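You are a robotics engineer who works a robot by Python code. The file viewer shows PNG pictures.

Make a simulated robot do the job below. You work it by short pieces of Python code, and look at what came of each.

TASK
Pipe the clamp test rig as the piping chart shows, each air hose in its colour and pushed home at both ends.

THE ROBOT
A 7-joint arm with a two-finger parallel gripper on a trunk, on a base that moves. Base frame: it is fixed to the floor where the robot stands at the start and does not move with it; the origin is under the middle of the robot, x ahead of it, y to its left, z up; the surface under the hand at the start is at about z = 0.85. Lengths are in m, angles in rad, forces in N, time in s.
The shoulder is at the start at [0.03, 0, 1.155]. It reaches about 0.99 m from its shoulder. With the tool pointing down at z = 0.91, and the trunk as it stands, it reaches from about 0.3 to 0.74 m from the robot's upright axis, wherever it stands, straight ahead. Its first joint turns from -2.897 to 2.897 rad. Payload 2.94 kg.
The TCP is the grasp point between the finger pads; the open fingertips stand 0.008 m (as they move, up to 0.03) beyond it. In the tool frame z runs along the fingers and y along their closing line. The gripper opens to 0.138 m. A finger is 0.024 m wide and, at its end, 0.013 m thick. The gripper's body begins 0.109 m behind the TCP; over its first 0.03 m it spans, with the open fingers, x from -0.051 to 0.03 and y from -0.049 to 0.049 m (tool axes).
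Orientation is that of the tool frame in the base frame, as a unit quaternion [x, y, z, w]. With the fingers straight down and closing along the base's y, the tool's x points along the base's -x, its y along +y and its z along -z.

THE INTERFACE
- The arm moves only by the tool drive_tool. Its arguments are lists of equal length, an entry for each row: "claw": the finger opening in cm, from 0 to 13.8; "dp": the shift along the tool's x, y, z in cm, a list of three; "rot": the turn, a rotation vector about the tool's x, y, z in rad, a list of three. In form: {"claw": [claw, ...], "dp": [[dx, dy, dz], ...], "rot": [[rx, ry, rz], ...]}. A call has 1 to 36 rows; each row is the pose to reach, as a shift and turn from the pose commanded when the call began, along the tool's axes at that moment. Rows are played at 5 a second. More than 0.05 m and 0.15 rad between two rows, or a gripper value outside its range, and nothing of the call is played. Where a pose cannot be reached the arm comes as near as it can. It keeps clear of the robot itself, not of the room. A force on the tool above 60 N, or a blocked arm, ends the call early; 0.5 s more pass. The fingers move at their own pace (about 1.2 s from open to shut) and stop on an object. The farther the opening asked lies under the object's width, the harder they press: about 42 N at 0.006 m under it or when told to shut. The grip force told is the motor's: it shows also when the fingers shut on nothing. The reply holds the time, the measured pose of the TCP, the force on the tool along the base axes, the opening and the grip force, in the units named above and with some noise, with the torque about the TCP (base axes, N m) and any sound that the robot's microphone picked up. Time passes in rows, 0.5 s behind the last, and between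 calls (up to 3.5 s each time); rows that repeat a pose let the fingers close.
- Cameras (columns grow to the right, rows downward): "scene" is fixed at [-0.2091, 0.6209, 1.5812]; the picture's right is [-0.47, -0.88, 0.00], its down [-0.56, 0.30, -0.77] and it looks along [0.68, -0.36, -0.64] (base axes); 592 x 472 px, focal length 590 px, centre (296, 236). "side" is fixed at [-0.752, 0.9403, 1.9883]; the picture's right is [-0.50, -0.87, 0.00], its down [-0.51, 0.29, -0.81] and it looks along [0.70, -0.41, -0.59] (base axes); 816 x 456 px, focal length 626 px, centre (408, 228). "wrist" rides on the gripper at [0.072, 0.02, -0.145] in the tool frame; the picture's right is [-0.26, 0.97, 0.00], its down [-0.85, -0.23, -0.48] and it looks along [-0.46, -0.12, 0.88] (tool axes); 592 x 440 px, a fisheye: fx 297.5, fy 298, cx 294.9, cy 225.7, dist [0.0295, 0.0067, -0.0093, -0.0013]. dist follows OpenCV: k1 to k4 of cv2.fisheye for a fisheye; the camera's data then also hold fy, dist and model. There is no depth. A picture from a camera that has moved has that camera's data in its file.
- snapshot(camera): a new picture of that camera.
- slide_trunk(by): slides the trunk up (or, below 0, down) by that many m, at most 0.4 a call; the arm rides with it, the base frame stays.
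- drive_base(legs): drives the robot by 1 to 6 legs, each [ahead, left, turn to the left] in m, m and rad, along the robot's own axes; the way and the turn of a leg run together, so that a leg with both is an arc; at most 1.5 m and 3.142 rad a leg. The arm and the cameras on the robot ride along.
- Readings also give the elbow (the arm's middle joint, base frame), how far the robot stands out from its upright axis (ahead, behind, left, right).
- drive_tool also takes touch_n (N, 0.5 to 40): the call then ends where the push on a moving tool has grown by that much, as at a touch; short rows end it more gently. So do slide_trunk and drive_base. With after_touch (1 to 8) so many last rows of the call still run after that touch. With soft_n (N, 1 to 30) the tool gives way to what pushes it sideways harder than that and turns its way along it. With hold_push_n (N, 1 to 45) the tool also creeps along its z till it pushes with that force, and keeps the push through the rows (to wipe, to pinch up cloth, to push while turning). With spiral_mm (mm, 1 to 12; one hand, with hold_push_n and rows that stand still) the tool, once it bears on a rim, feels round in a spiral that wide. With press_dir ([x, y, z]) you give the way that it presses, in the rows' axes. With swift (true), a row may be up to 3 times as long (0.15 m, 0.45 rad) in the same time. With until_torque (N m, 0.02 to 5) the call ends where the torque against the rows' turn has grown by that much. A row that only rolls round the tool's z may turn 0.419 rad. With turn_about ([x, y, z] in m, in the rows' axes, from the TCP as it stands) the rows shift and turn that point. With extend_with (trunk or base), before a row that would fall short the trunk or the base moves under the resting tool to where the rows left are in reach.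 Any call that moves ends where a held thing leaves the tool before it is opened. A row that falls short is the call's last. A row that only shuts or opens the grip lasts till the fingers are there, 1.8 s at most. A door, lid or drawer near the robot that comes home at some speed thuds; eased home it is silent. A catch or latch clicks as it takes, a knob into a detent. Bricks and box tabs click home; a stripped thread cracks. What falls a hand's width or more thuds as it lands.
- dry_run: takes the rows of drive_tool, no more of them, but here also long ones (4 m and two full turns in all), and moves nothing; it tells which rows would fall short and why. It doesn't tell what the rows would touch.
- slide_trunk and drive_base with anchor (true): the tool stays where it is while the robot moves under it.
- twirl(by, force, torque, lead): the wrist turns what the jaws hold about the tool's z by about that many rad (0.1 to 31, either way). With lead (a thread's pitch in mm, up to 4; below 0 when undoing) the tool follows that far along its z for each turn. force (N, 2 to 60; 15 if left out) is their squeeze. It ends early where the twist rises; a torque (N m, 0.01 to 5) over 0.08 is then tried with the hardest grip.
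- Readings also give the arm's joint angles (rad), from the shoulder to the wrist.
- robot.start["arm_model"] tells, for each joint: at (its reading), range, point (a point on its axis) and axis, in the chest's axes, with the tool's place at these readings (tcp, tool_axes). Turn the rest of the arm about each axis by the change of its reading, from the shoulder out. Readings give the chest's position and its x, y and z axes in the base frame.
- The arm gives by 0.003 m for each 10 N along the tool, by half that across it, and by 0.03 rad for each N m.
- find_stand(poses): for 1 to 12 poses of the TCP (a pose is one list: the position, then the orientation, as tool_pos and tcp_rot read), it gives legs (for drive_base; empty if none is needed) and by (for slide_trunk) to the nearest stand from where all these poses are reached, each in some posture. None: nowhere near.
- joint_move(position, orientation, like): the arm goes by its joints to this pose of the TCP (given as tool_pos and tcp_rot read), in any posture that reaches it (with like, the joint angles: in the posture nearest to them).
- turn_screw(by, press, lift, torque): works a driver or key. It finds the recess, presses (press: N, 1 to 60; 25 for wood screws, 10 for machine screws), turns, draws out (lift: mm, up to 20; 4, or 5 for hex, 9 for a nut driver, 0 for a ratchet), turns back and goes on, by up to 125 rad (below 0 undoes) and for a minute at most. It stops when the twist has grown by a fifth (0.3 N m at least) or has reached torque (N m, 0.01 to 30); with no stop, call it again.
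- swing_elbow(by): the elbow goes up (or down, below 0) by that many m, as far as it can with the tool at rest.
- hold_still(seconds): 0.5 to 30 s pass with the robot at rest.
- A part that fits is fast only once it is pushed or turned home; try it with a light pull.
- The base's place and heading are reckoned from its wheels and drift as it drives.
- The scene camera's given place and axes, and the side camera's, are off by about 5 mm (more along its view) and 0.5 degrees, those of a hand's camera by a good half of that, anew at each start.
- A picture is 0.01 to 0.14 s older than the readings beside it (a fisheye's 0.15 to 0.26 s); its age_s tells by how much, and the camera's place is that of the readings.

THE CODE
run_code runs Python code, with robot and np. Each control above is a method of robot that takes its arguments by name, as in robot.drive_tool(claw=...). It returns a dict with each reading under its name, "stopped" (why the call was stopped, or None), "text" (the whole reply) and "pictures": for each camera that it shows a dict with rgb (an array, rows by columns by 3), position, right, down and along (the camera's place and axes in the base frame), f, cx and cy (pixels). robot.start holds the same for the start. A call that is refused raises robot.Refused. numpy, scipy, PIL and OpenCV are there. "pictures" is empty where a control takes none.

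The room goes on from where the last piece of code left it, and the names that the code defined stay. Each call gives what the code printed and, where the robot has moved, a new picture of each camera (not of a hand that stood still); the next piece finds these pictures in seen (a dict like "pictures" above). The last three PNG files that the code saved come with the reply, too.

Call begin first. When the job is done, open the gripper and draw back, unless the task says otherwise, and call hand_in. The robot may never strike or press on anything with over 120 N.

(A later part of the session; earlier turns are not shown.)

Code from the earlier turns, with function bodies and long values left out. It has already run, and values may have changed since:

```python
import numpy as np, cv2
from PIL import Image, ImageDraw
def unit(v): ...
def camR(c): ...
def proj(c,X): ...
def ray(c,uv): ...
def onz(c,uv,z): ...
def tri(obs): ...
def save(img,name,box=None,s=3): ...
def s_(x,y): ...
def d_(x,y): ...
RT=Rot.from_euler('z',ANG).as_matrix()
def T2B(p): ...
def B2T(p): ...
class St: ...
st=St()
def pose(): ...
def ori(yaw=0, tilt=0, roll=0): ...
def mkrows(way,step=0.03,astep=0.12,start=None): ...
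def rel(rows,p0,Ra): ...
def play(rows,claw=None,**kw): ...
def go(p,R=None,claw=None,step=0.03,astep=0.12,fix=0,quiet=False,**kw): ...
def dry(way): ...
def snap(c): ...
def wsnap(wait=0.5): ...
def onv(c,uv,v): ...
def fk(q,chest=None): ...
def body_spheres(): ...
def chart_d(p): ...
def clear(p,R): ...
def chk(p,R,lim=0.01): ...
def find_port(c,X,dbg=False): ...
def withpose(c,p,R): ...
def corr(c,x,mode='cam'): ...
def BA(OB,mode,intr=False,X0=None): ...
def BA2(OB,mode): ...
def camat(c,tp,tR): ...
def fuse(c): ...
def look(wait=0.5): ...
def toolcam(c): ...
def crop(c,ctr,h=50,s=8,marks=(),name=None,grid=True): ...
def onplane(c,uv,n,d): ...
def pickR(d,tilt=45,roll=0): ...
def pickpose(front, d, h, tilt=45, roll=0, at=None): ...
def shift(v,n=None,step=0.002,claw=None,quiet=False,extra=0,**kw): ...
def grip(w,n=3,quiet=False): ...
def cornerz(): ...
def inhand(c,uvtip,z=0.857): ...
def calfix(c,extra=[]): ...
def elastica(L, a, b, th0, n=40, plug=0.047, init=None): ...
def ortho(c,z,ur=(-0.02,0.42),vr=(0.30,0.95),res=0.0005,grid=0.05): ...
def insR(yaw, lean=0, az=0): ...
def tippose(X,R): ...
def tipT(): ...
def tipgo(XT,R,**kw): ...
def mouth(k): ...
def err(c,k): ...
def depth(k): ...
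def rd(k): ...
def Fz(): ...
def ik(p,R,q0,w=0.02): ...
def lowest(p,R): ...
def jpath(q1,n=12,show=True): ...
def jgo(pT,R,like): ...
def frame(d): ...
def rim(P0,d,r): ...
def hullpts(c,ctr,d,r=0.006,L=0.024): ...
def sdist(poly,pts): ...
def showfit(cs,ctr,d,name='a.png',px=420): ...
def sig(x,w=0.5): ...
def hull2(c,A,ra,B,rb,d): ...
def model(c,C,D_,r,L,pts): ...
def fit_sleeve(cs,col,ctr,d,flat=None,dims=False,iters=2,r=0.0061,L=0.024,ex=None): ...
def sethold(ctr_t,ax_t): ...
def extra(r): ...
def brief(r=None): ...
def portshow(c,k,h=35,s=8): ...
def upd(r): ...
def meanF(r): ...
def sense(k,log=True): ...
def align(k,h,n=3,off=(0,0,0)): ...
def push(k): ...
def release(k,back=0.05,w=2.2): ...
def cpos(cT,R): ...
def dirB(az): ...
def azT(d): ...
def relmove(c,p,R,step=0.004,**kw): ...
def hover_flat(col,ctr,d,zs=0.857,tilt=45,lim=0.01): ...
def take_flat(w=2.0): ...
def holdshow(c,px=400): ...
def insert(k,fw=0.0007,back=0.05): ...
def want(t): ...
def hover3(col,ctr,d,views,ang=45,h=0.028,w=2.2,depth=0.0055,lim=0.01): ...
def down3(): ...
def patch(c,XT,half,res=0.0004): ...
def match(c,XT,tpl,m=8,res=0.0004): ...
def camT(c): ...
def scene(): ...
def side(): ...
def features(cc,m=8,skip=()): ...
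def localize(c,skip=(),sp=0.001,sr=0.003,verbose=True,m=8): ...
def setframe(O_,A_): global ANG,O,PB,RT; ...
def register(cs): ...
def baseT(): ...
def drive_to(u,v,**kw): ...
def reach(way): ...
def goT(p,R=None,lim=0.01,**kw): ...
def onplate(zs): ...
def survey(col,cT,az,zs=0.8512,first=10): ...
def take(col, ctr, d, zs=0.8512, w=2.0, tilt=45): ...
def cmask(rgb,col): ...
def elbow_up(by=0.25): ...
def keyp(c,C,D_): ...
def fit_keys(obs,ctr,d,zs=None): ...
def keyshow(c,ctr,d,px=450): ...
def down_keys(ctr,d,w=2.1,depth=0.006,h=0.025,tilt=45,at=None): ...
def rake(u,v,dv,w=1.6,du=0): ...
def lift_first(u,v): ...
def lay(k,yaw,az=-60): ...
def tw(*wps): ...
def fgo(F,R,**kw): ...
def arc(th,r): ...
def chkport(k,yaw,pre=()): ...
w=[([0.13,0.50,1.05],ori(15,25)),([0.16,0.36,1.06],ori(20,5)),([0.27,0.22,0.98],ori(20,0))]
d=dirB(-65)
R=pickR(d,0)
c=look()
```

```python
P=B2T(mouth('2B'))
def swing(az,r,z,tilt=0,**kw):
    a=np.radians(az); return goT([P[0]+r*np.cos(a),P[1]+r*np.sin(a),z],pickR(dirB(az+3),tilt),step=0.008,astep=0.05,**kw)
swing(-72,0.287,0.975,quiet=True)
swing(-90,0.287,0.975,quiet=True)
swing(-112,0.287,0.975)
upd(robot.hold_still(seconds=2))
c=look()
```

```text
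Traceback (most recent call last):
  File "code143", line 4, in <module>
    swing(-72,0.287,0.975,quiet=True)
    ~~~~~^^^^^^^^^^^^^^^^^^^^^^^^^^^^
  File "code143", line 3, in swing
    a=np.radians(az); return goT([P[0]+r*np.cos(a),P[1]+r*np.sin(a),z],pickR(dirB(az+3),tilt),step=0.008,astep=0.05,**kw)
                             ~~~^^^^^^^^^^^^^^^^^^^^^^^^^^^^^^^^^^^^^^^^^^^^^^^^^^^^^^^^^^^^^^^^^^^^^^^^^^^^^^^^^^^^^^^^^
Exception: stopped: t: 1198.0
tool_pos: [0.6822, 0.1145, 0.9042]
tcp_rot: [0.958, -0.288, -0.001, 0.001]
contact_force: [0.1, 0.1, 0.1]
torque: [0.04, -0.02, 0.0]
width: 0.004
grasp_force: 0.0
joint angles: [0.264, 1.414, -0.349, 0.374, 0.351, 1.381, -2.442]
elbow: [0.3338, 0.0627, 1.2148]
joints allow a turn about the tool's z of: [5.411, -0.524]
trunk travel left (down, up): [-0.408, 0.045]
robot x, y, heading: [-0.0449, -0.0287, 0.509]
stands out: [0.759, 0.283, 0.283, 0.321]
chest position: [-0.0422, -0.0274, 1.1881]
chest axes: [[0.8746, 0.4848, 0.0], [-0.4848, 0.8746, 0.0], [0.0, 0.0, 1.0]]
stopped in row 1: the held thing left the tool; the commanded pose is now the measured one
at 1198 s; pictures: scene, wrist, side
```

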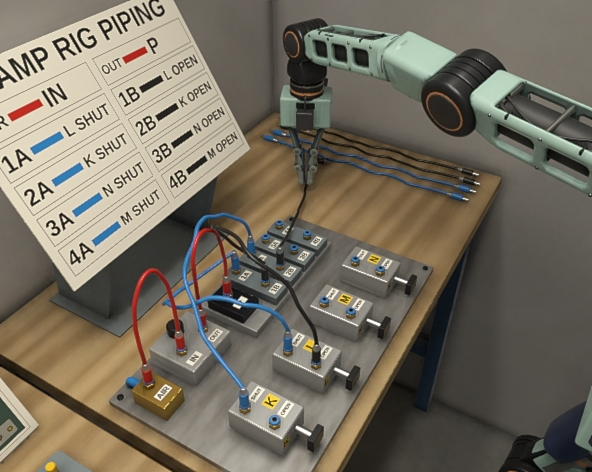

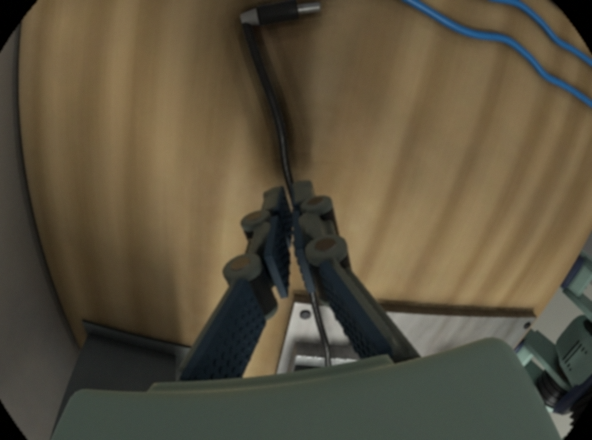

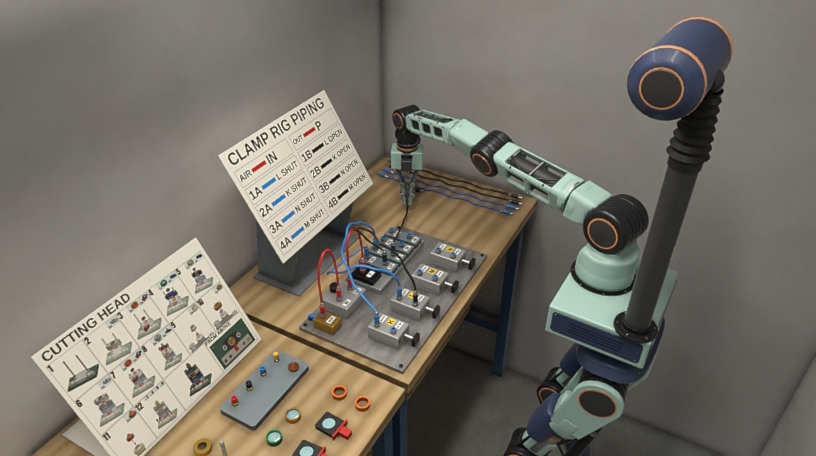

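```python
grip(2.4)
shift([0,0,0.05],step=0.008,quiet=True)
goT([0.18,0.36,1.04],ori(20,0),step=0.015,astep=0.09)
drive_to(-0.335,0.373)
c=look(); register([c]); print(baseT())
c=localize(look())
Image.fromarray(ortho(c,0.857,(0.1,0.5),(0.0,0.42),0.0006)).save('a.png')
```

```text
t 1199.5 T [0.333 0.268 0.905] zT [-0.  0. -1.] F [-0.4  0.9 -0.1] w 0.0241 g 0.1 q [ 0.26  1.41 -0.35  0.38  0.35  1.38 -2.44] 
t 1205.7 T [0.181 0.36  1.041] zT [ 0.  0. -1.] F [-0.2 -0.8 -0.4] w 0.0241 g 0.0 q [-0.24  0.69 -0.75  1.58  0.52  1.08 -1.04] 
t 1207.7 T [0.206 0.208 1.041] zT [ 0.  0. -1.] F [-0.2  1.  -0.2] w 0.0241 g 0.4 q [-0.24  0.69 -0.74  1.58  0.52  1.08 -1.04] 
base (array([-0.3339,  0.3748]), np.float64(-2.499170545638968))
reg 4 [-0.3 -1.8  0.8  0. ] med 0.06
reg 11 [-0.3  0.8 -1.3 -0. ] med 0.11
reg 12 [-0.  -0.2  1.3  0. ] med 0.10
(array([-0.3328,  0.3756]), np.float64(-2.548645362348991))
loc [-0.1 -0.1 -0.4] [ 0.8 -0.  -0.5] 11 median err 0.19
at 1209 s; pictures: scene, wrist, side, a.png
```

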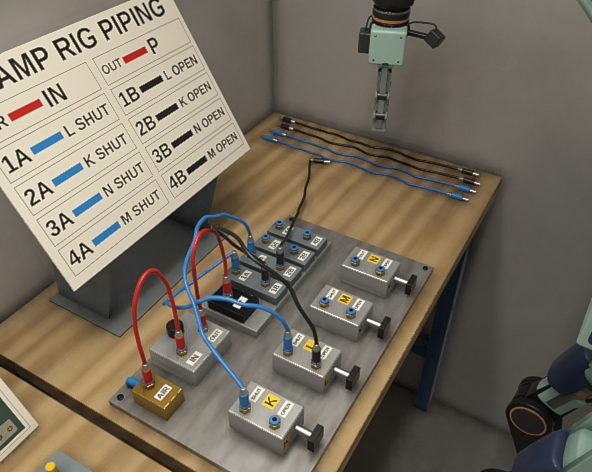

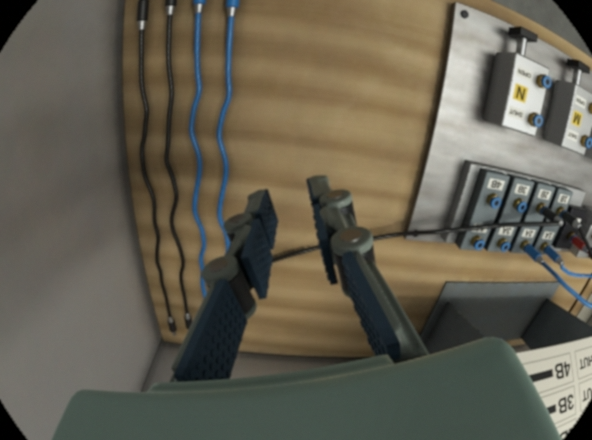

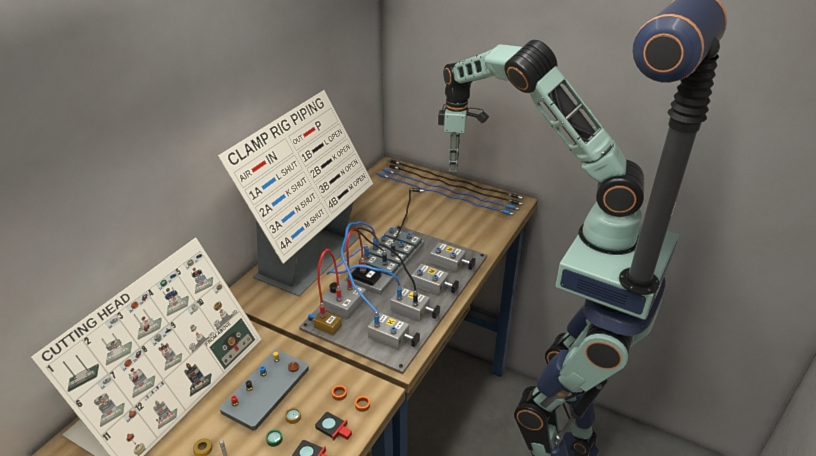

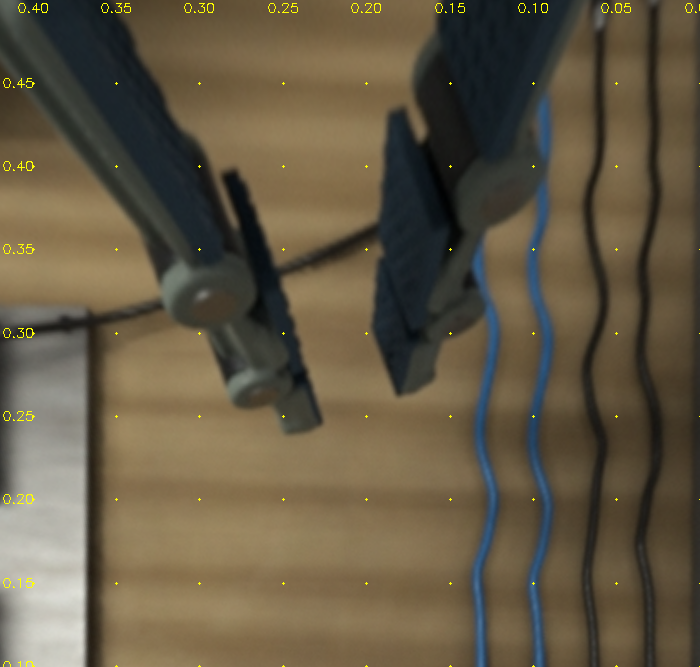

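```python
ctr=T2B([0.358,0.157,0.857]); d=dirB(200)
p,R=pickpose(ctr+d*0.012,d,0.035,0)
print(clear(p,R),reach([(p,R),(p-[0,0,0.045],R)]))
goT(B2T(p+R[:,1]*0.003),R,claw=3.0,step=0.015,astep=0.08); ca=localize(look())
Image.fromarray(ortho(ca,0.857,(0.29,0.43),(0.08,0.24),0.00025,0.02)).save('a.png')
```

```text
(np.float64(0.18221021771903673), np.float64(0.09899209373530704)) every row is in reach
t 1211.9 T [0.346 0.158 0.919] zT [-0.  0. -1.] F [ 0.8 -0.   0. ] w 0.03 g 0.1 q [ 0.07  1.25 -0.59  0.77  0.6   1.24 -0.89] 
loc [0. 0. 0.] [0. 0. 0.] 0 median err -1.00
at 1212 s; pictures: scene, wrist, side, a.png
```

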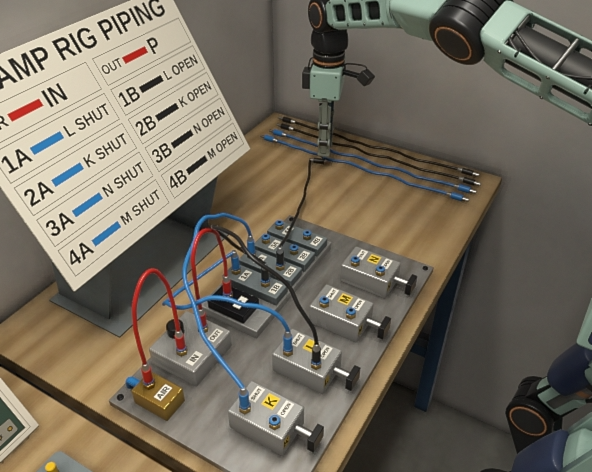

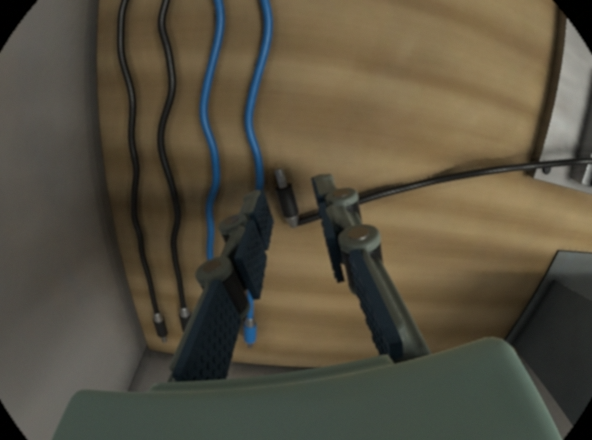

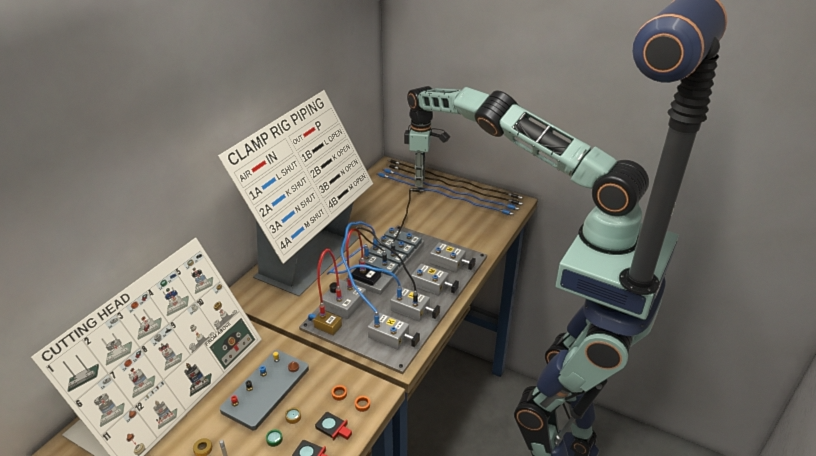

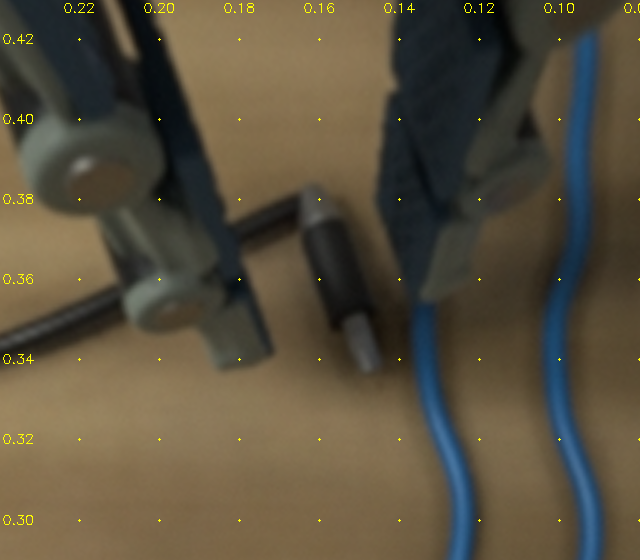

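```python
ctr=T2B([0.362,0.1555,0.857]); d=dirB(199)
p,R=pickpose(ctr+d*0.012,d,0.012,3,at=0.02)
relmove(ca,p+R[:,1]*0.001,R); grip(1.9,2,quiet=True)
c1=look()
r=shift([0,0,-0.0125],step=0.001,touch_n=2); print('corner',cornerz())
if r['stopped']: shift([0,0,0.001],n=1,quiet=True)
shift(R[:,1]*0.016,step=0.002,touch_n=4)
c2=look()
r=shift([0,0,-0.009],step=0.001,touch_n=2.5); print('corner',cornerz())
c3=look()
Image.fromarray(np.hstack([crop(k,(292,210),50,4) for k in (c1,c2,c3)])).save('a.png')
```

```text
t 1218.4 T [0.36  0.156 0.885] zT [-0.05 -0.02 -1.  ] F [ 0.6  0.4 -0.6] w 0.0192 g 0.2 q [ 0.14  1.44 -0.6   0.43  0.57  1.38 -0.75] 
corner 0.8562241262953724
t 1220.5 T [0.354 0.17  0.886] zT [-0.05 -0.02 -1.  ] F [-0.9  0.4  0.8] w 0.0192 g 0.4 q [ 0.08  1.37 -0.6   0.6   0.57  1.31 -0.78] 
t 1223.0 T [0.355 0.171 0.88 ] zT [-0.05 -0.02 -1.  ] F [ 0.2  0.1 -0.3] w 0.0192 g 0.4 q [ 0.08  1.38 -0.59  0.6   0.57  1.3  -0.78] ['stopped in row 7: the force on the tool changed by as much as was asked; the commanded pose now lies on the ro']
corner 0.8520241262953724
at 1224 s; pictures: scene, wrist, side, a.png
```

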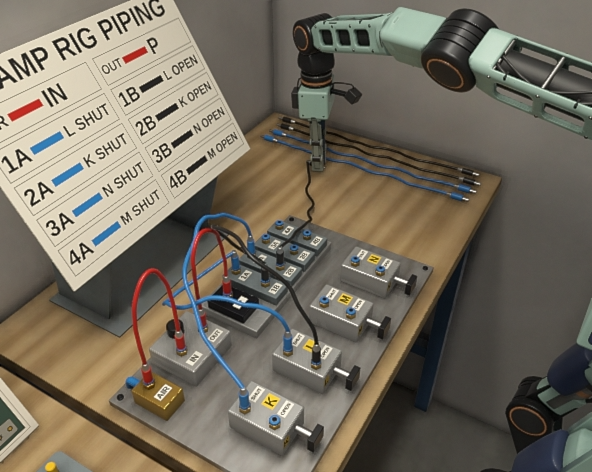

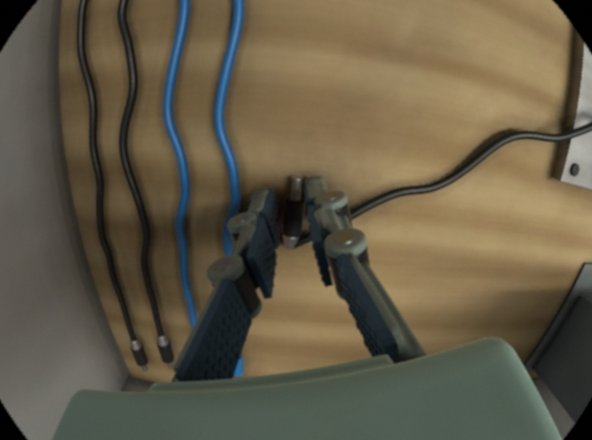

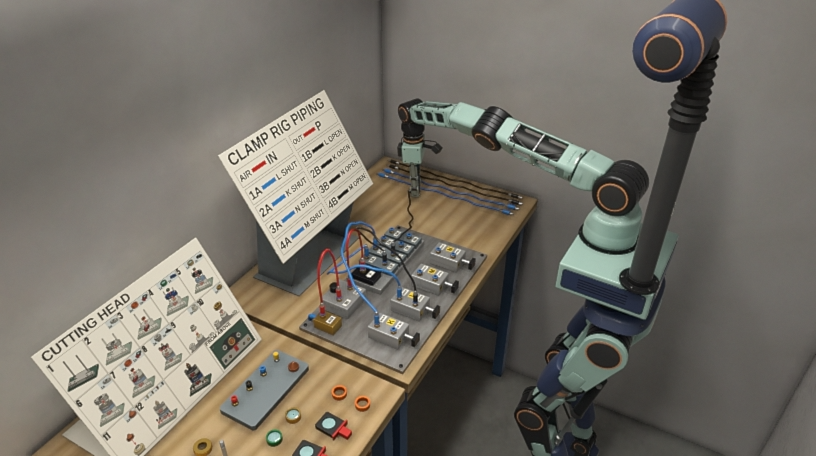

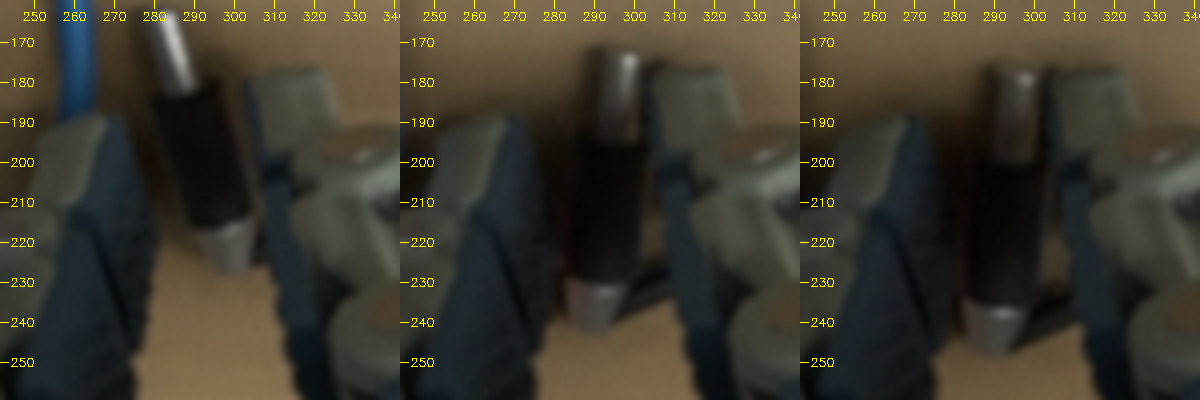

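```python
shift([0,0,0.0005],n=1,quiet=True)
grip(0,4)
z0=B2T(pose()[0])[2]
shift([0,0,0.03],step=0.004,quiet=True)
goT([0.33,0.19,0.99],pickR(dirB(199),3),step=0.008,quiet=True)
goT([0.21,0.175,1.0],pickR(dirB(199),3),step=0.008,quiet=True)
goT([0.06,0.19,0.98],pickR(dirB(190),3),step=0.008,quiet=True)
goT([0.047,0.172,z0+0.012],pickR(dirB(187),3),step=0.006)
c=look()
```

```text
t 1225.6 T [0.356 0.17  0.879] zT [-0.05 -0.02 -1.  ] F [0.1 0.2 0.2] w 0.013 g 41.8 q [ 0.08  1.38 -0.59  0.59  0.57  1.31 -0.77] 
t 1241.4 T [0.049 0.172 0.891] zT [-0.05 -0.01 -1.  ] F [-0.  -0.2 -0.9] w 0.013 g 42.0 q [-0.04  0.7  -0.6   2.09  0.65  0.58 -1.18]
at 1242 s; pictures: scene, wrist, side
```

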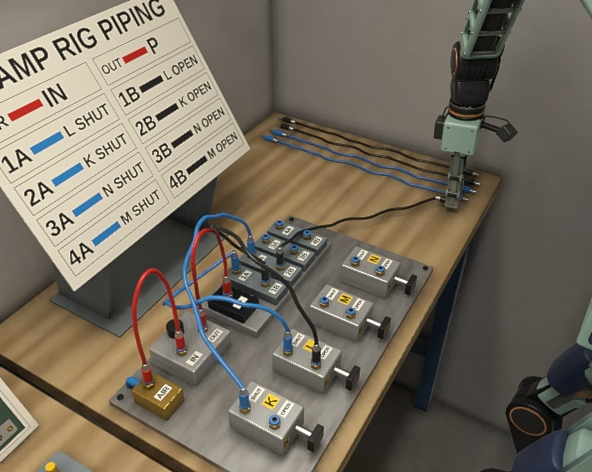

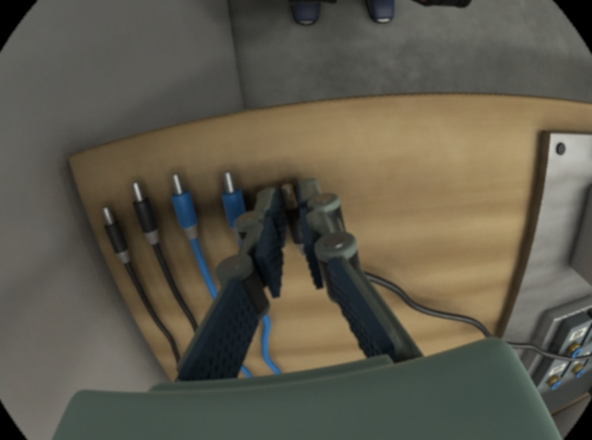

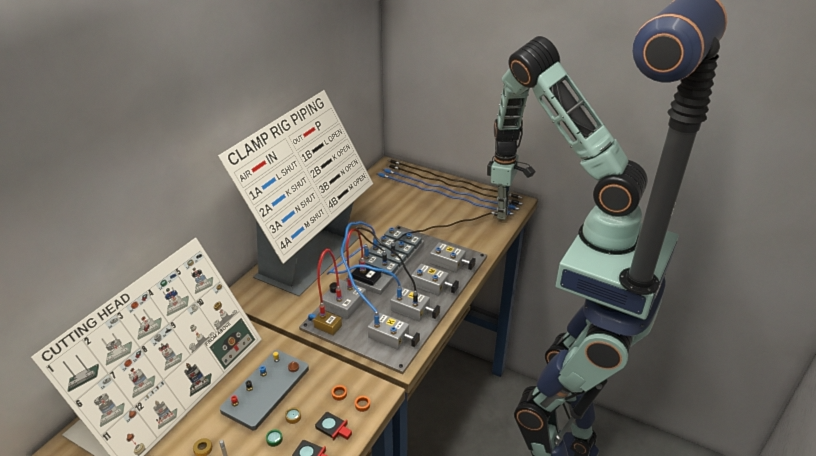

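```python
shift(RT@[0.003,0.004,0],quiet=True)
r=shift([0,0,-0.016],step=0.0015,touch_n=2.5); print(cornerz())
shift([0,0,0.0005],n=1,quiet=True)
grip(2.2,4)
shift([0,0,0.03],step=0.005)
grip(3.0,2,quiet=True)
ca=localize(look())
Image.fromarray(ortho(ca,0.857,(-0.01,0.13),(0.10,0.26),0.00025,0.02)).save('a.png')
```

```text
t 1245.4 T [0.05  0.177 0.879] zT [-0.05 -0.01 -1.  ] F [-0.4  0.6  0.7] w 0.013 g 41.7 q [-0.05  0.74 -0.59  2.09  0.7   0.57 -1.21] ['stopped in row 10: the force on the tool changed by as much as was asked; the commanded pose now lies on the r']
0.850401425144899
t 1246.9 T [0.05  0.177 0.88 ] zT [-0.05 -0.01 -1.  ] F [ 1.  -0.4  0. ] w 0.0223 g 0.1 q [-0.05  0.74 -0.59  2.09  0.7   0.57 -1.21] 
t 1248.5 T [0.053 0.176 0.91 ] zT [-0.05 -0.01 -1.  ] F [-0.1 -0.4 -0.3] w 0.0223 g 0.0 q [-0.1   0.67 -0.65  2.09  0.63  0.63 -1.16] 
loc [-0.3 -0.2 -0.5] [-1.7  2.4  0.2] 4 median err 0.13
at 1250 s; pictures: scene, wrist, side, a.png
```

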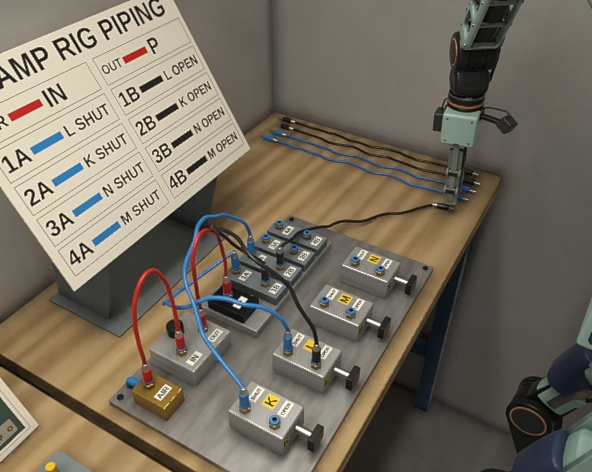

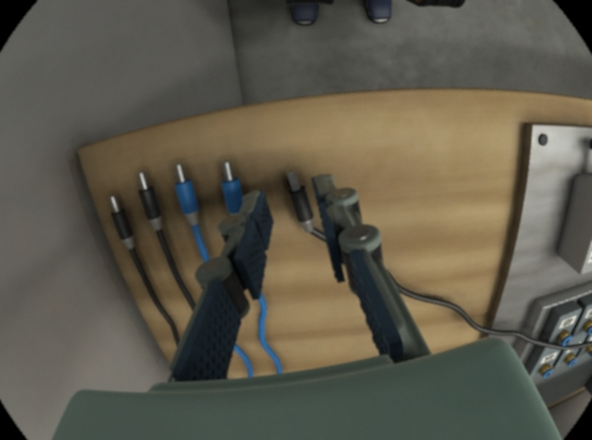

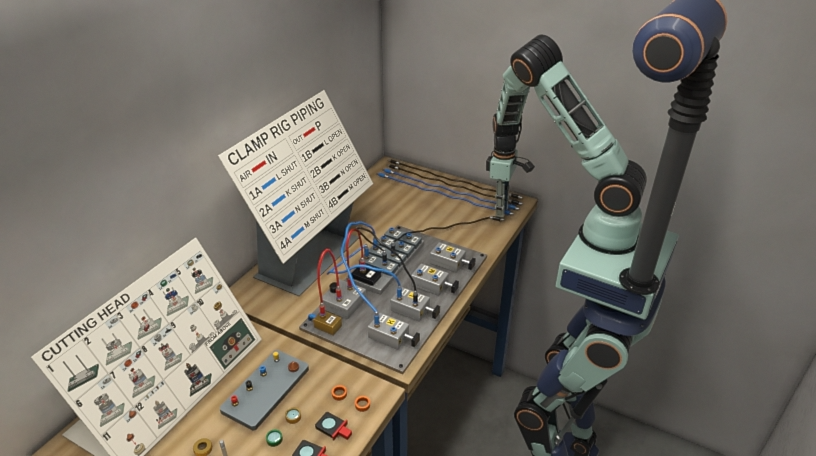

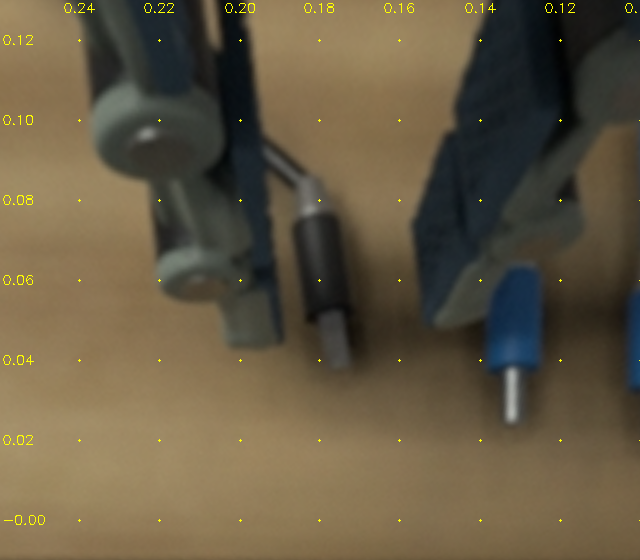

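```python
ctr,d=hover_flat('black',T2B([0.063,0.179,0.857]),dirB(190))
ok=take_flat(); print(ok)
```

```text
fit [0.0627 0.1807 0.8573] az -167.6 rms 0.30 move [ 2.5  2.5 -4.3]
fit [0.0629 0.182  0.8573] az -166.9 rms 0.30 move [-0.5  0.5  1.1]
touch True corner over surface -0.0 mm
in tool [-0.0066  0.0014  0.0241] [0.7056 0.0235 0.7083] rms 0.53
t 1261.4 T [0.075 0.186 0.879] zT [-0.69 -0.16 -0.71] F [ 0.1 -0.4 -0.2] w 0.0131 g 41.2 q [-0.22  1.25 -0.71  1.36  0.27  1.4  -0.74] 
True
at 1262 s; pictures: scene, wrist, side, a.png
```

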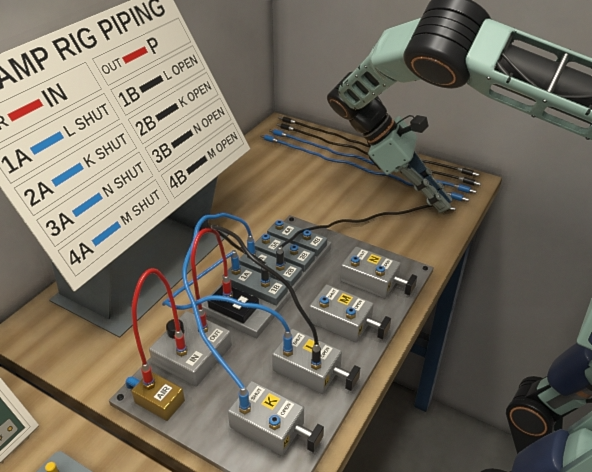

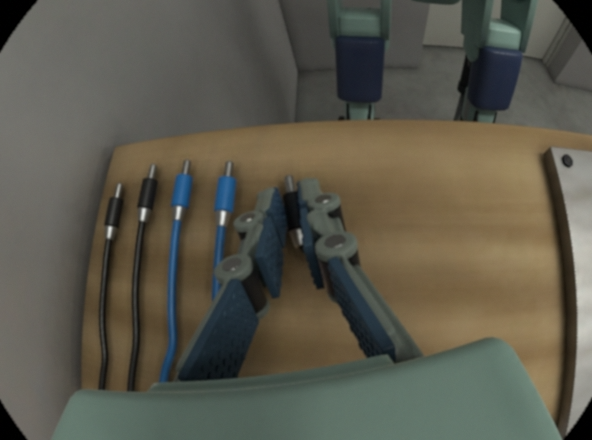

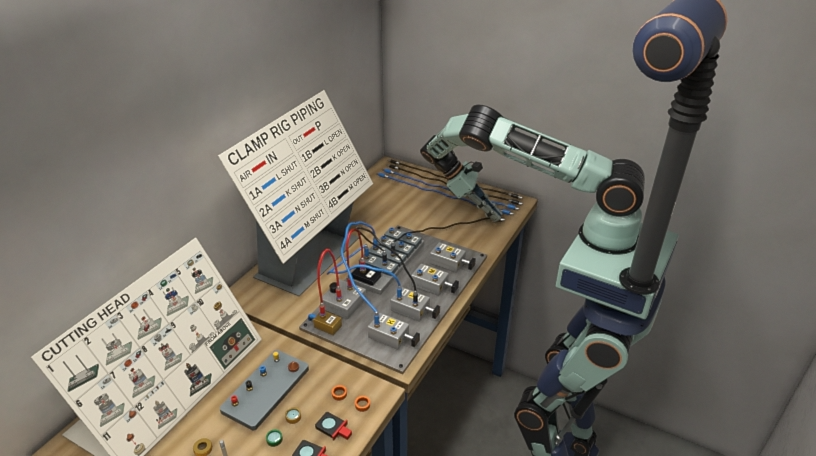

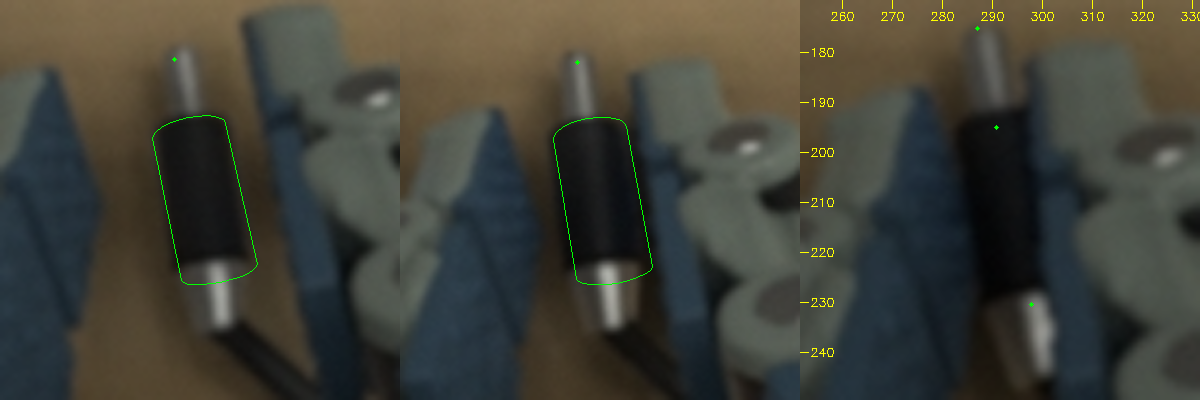

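```python
for uv in ((298,70),(400,66),(470,57)): print(B2T(onz(st.cg,uv,0.0)))
p=B2T(pose()[0])
goT(p+[0.0,0.012,0.05],ori(13,-35),step=0.01,astep=0.06,quiet=True)
fgo([0.11,0.22,1.06],ori(20,-20),step=0.01,astep=0.06,quiet=True)
r=fgo([0.13,0.26,1.18],ori(20,-5),step=0.01,astep=0.06)
```

```text
[-0.9253  0.001   0.0003]
[-0.9231  0.4805  0.0003]
[-1.0125  0.8568  0.0003]
t 1270.0 T [0.11  0.252 1.19 ] zT [-0.08 -0.02 -1.  ] F [-0.  -0.4 -0.3] w 0.0131 g 41.8 q [-0.53  0.29 -0.91  1.68  0.18  1.35 -0.8 ]
at 1270 s; pictures: scene, wrist, side
```

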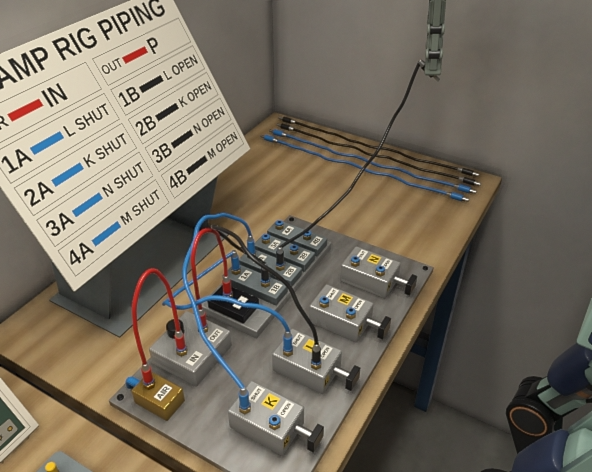

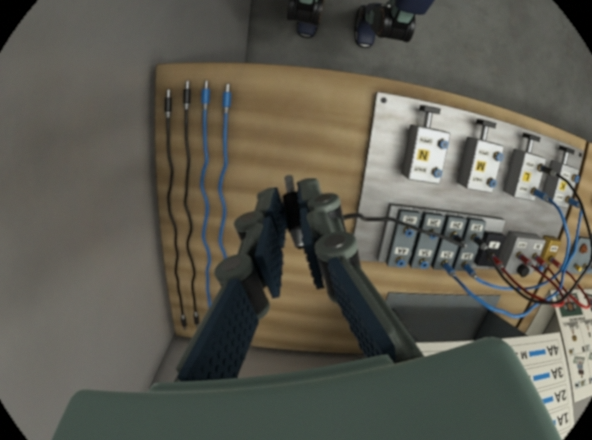

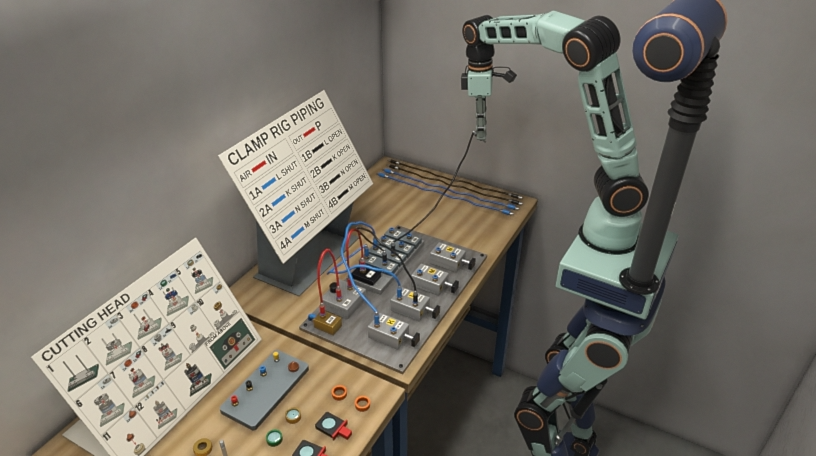

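```python
fgo([0.13,0.29,1.22],ori(15,-5),step=0.01,astep=0.06,quiet=True)
drive_to(-0.42,0.53)
c=look(); register([c]); print(baseT())
def fpose(F,R): return T2B(F)-R@(st.ctr-st.ax*0.022),R
mk=B2T(mouth('Ko'))
w=[([0.08,0.56,1.29],ori(0,-5)),([0.09,0.72,1.25],ori(-15,0)),([0.09,0.82,1.15],insR(-20,25,-30)),([0.08,0.81,1.06],insR(-10,10,-30))]
print(reach([fpose(a,b) for a,b in w]+[tippose(mouth('Ko')+[0,0,z],insR(-5)) for z in (0.02,-0.022)]))
```

```text
t 1275.2 T [0.02  0.441 1.23 ] zT [-0.08 -0.02 -1.  ] F [0.6 0.8 0.2] w 0.0131 g 42.1 q [-0.62  0.23 -0.91  1.62  0.14  1.45 -0.61] 
base (array([-0.4201,  0.532 ]), np.float64(-2.1475749057574145))
reg 7 [-2.   2.3  0.7  0.1] med 0.09
reg 8 [ 0.1 -0.1  0.1  0.1] med 0.12
reg 8 [-0.  -0.   0.   0.1] med 0.11
(array([-0.4198,  0.5299]), np.float64(-2.1949929493577782))
every row is in reach
at 1276 s; pictures: scene, wrist, side
```

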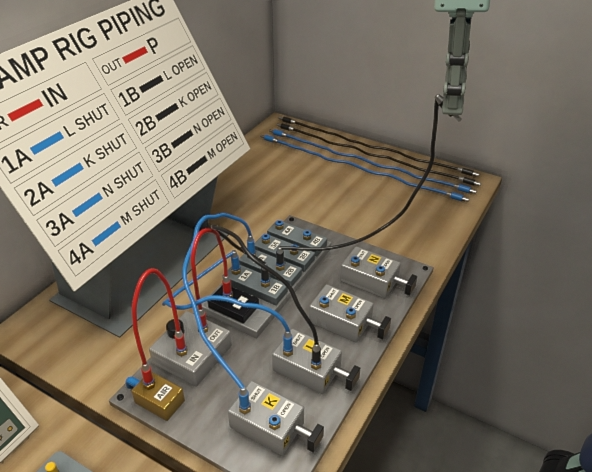

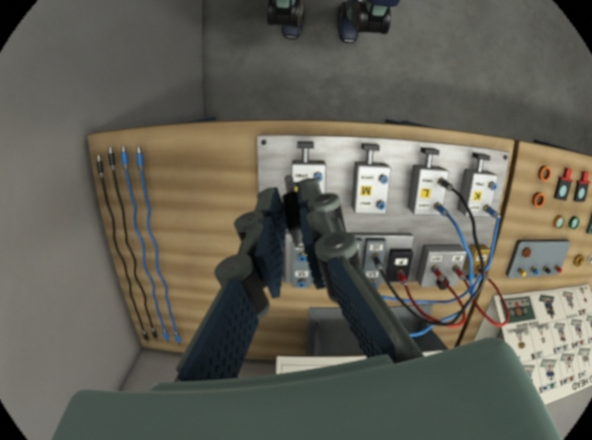

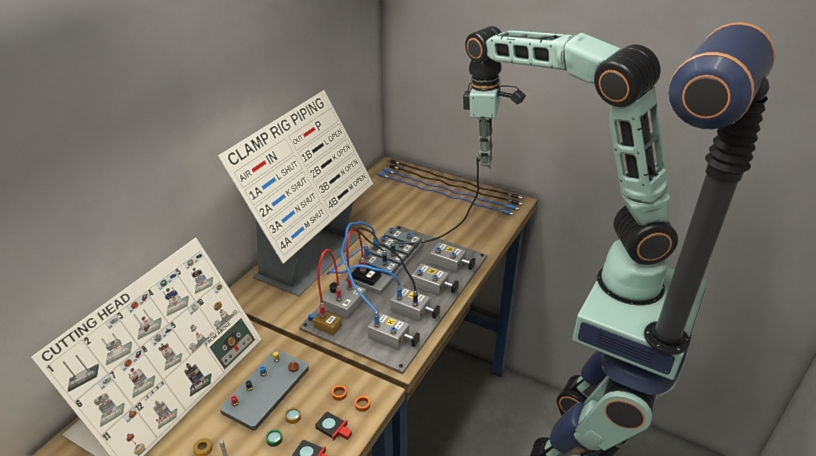

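```python
s=scene(); c=look()
Image.fromarray(np.hstack([crop(s,(235,305),110,3),crop(c,(440,255),110,3)])).save('a.png')
```

```text
at 1277 s; pictures: scene, wrist, side, a.png
```

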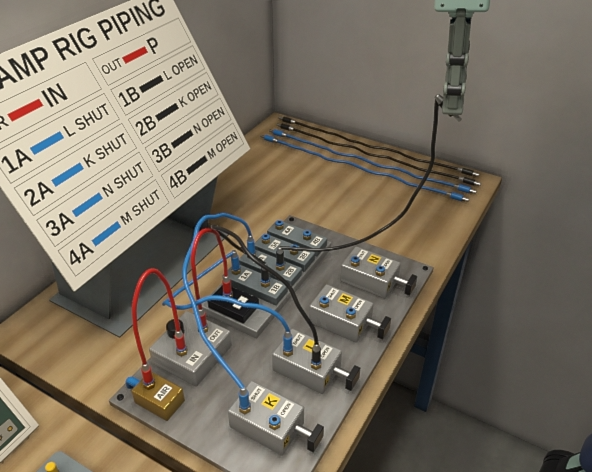

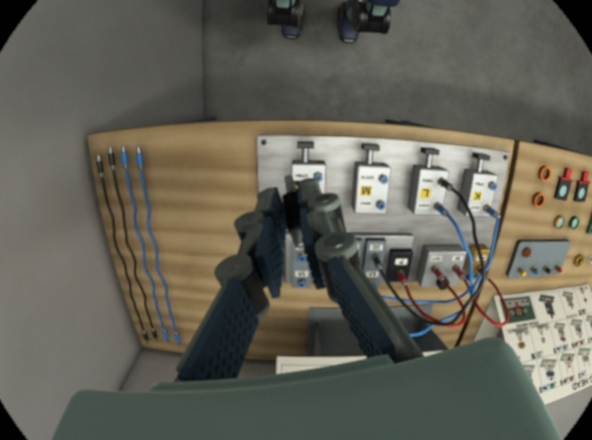

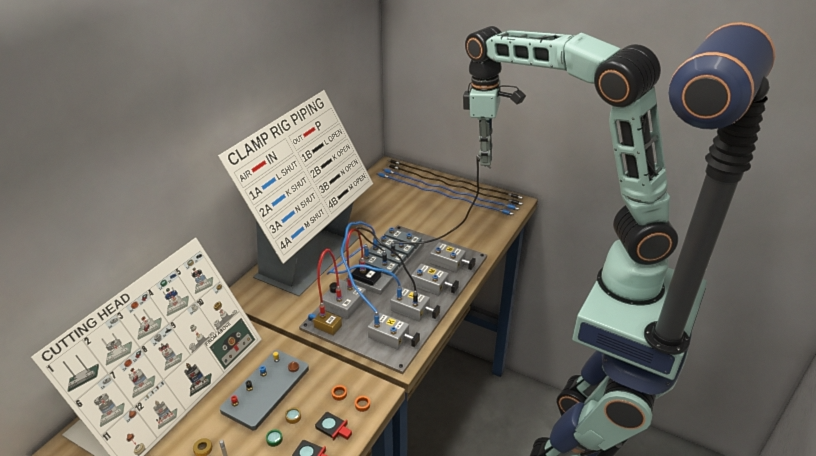

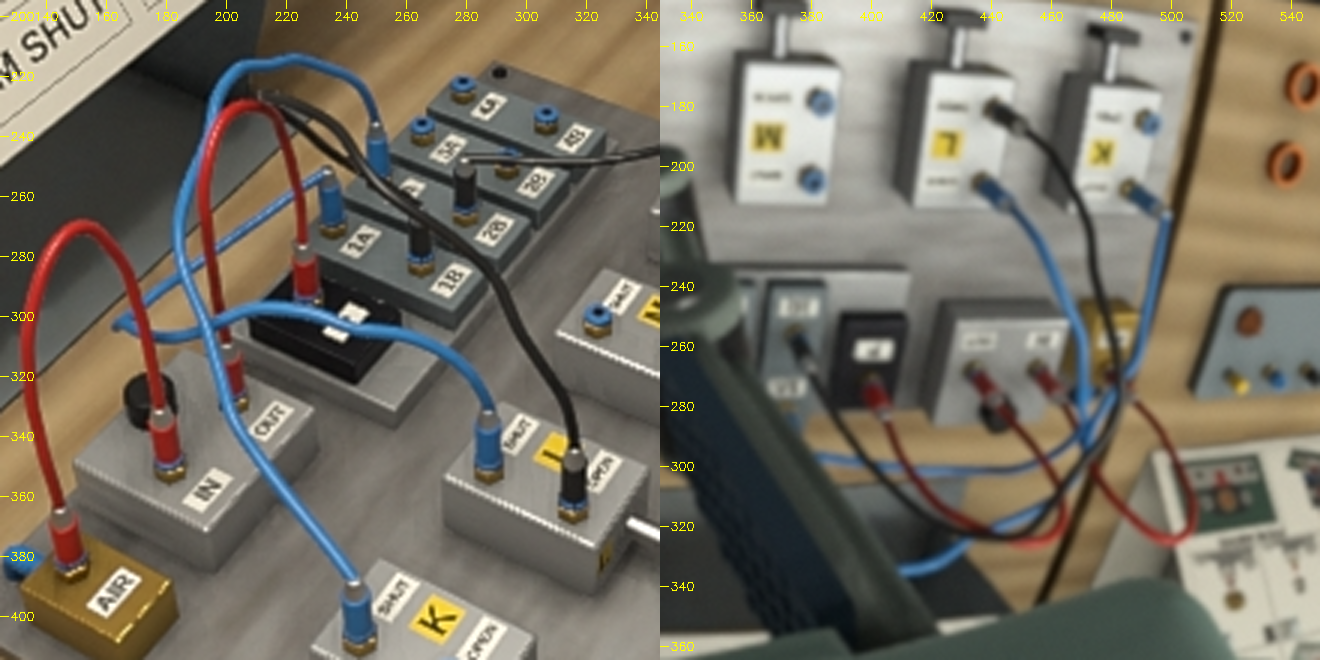

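```python
w=[([0.14,0.52,1.32],ori(0,0)),([0.22,0.66,1.325],ori(-15,5)),([0.23,0.80,1.245],ori(-25,5)),([0.18,0.86,1.14],insR(-25,30,-30))]
print(reach([fpose(a,b) for a,b in w]+[fpose([0.09,0.82,1.06],insR(-10,10,-30))]+[tippose(mouth('Ko')+[0,0,z],insR(-5)) for z in (0.02,-0.022)]))
for a,b in w: print(clear(*fpose(a,b)),np.linalg.norm(np.array(a)-[0.229,0.54,0.945]))
for a,b in w[:3]: r=fgo(a,b,step=0.01,astep=0.06)
```

```text
would fall short: row 3 (row 3: joint 6 at its end (1 is at the shoulder); short by 0.082 m and 0.105 rad; another posture of the arm reaches the last pose; with extend_with the robot looks for a place from which the rows are in reach)
(np.float64(0.35803055521332205), np.float64(0.41211685762839806)) 0.38593522772610445
(np.float64(0.29040210399931166), np.float64(0.3375787574657401)) 0.3985987957834293
(np.float64(0.23888182236679115), np.float64(0.32267415550053935)) 0.39698992430539104
(np.float64(0.22653763536792346), np.float64(0.3964119083684999)) 0.37792327263612646
t 1280.4 T [0.117 0.521 1.328] zT [-0.  0. -1.] F [-0.1 -0.1 -0.5] w 0.0131 g 41.6 q [-0.52  0.48 -0.85  1.03  0.36  1.77 -0.24] 
t 1284.3 T [0.198 0.665 1.333] zT [ 0.09 -0.03 -1.  ] F [-0.3 -0.4 -0.7] w 0.0131 g 42.7 q [-0.36  0.86 -0.52  0.21  0.4   2.01  0.44] 
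Traceback (most recent call last):
  File "code153", line 4, in <module>
    for a,b in w[:3]: r=fgo(a,b,step=0.01,astep=0.06)
                        ~~~^^^^^^^^^^^^^^^^^^^^^^^^^^
  File "code136", line 2, in fgo
    p=T2B(F)-R@(st.ctr-st.ax*0.022); return goT(B2T(p),R,**kw)
                                            ~~~^^^^^^^^^^^^^^^
Exception: would fall short: row 1 (row 1: joint 6 at its end (1 is at the shoulder); short by 0.084 m and 0.07 rad; no clear posture reaches the last pose from here; it does with the base 0.1 m ahead and 0.0 to the left; it does with the tool turned by [0.209, -0.157, 0.017] rad about the base axes; with extend_with the robot looks for a place from which the rows are in reach)
at 1284 s; pictures: scene, wrist, side
```

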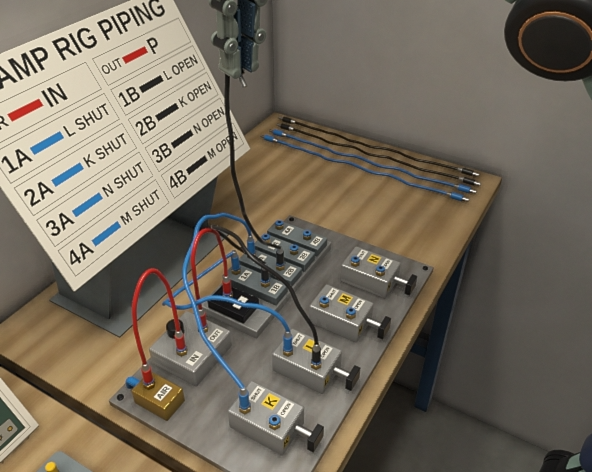

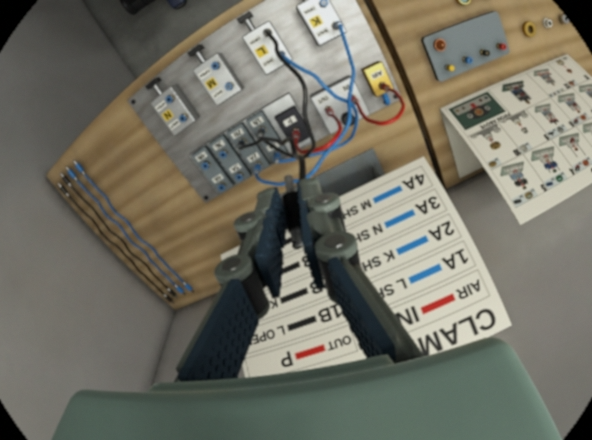

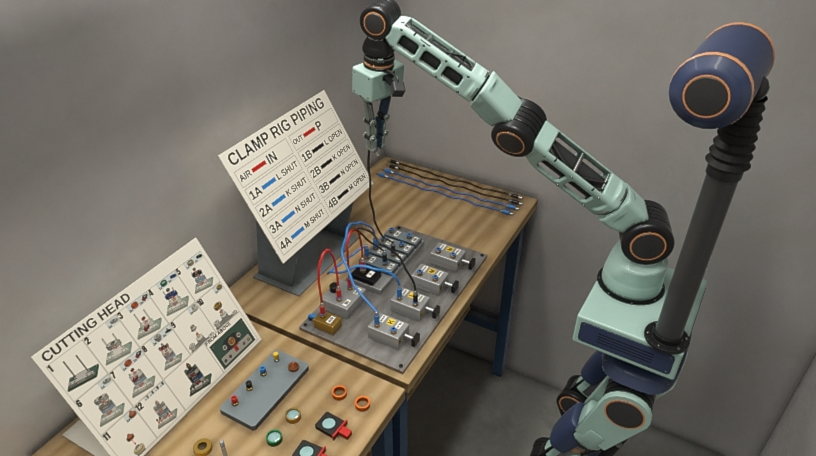

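```python
w=[([0.22,0.68,1.315],ori(-5,20)),([0.23,0.80,1.24],ori(-10,22)),([0.19,0.86,1.14],insR(-15,25,-30))]
t=reach([fpose(a,b) for a,b in w]+[fpose([0.09,0.82,1.06],insR(-10,10,-30))]+[tippose(mouth('Ko')+[0,0,z],insR(-5)) for z in (0.02,-0.022)]); print(t)
if 'every' in t:
    for a,b in w: r=fgo(a,b,step=0.008,astep=0.05)
```

```text
every row is in reach
t 1286.3 T [0.197 0.682 1.313] zT [ 0.33 -0.03 -0.94] F [ 0.5  0.2 -0.6] w 0.0131 g 41.3 q [-0.75  0.47 -0.64  1.08  0.19  1.34  0.24] 
t 1290.3 T [0.206 0.804 1.24 ] zT [ 0.37 -0.06 -0.93] F [0.5 1.  0. ] w 0.0131 g 41.7 q [-0.91  0.64 -0.62  1.03  0.16  1.23  0.55] 
t 1294.0 T [0.167 0.867 1.141] zT [ 0.37 -0.01 -0.93] F [ 0.3 -1.2 -0.1] w 0.0131 g 41.6 q [-1.08  0.66 -0.64  1.3   0.21  0.96  0.78]
at 1294 s; pictures: scene, wrist, side
```

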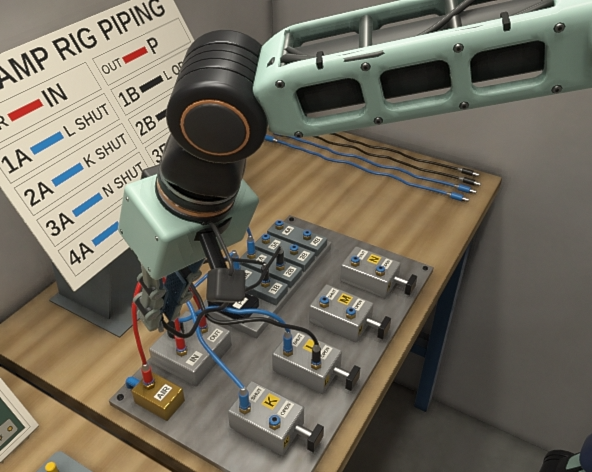

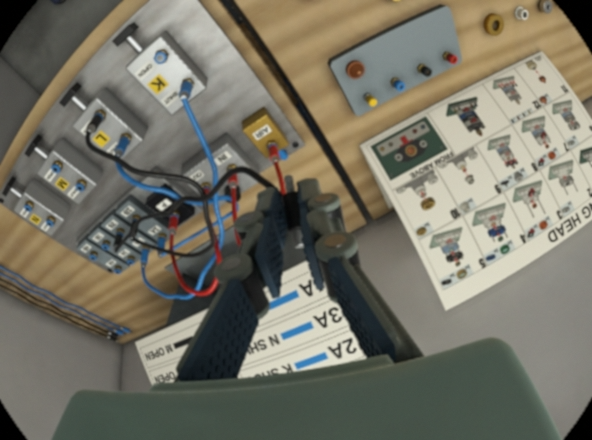

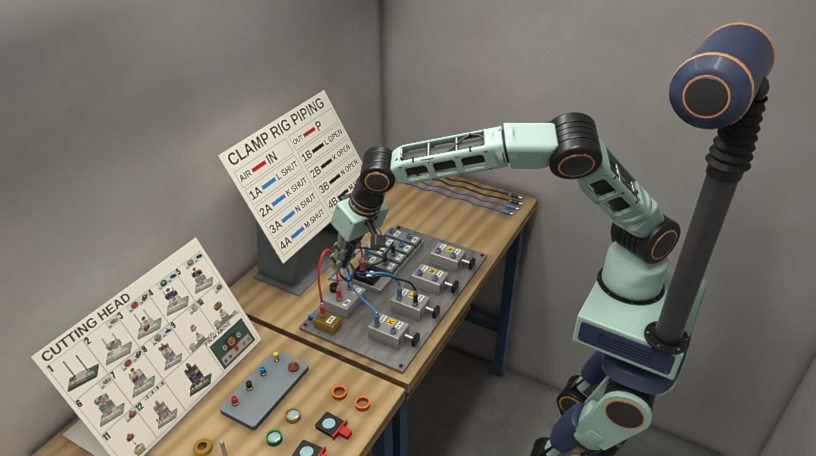

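```python
fgo([0.08,0.85,1.07],insR(-10,15,-60),step=0.008,astep=0.05)
fgo([0.07,0.81,1.02],insR(-10,5,-60),step=0.006,astep=0.05)
c=look()
Image.fromarray(crop(c,(270,200),100,4)).save('a.png')
```

```text
t 1297.8 T [0.058 0.855 1.064] zT [ 0.59  0.05 -0.8 ] F [-0.3 -0.1  0. ] w 0.0131 g 42.0 q [-1.62  0.54 -0.92  2.02 -0.    0.28  1.1 ] 
t 1300.6 T [0.049 0.814 1.012] zT [ 0.66 -0.07 -0.75] F [-1.1  0.1  0.2] w 0.0131 g 41.9 q [-1.75  0.75 -1.02  2.14 -0.01  0.14  1.18]
at 1301 s; pictures: scene, wrist, side, a.png
```

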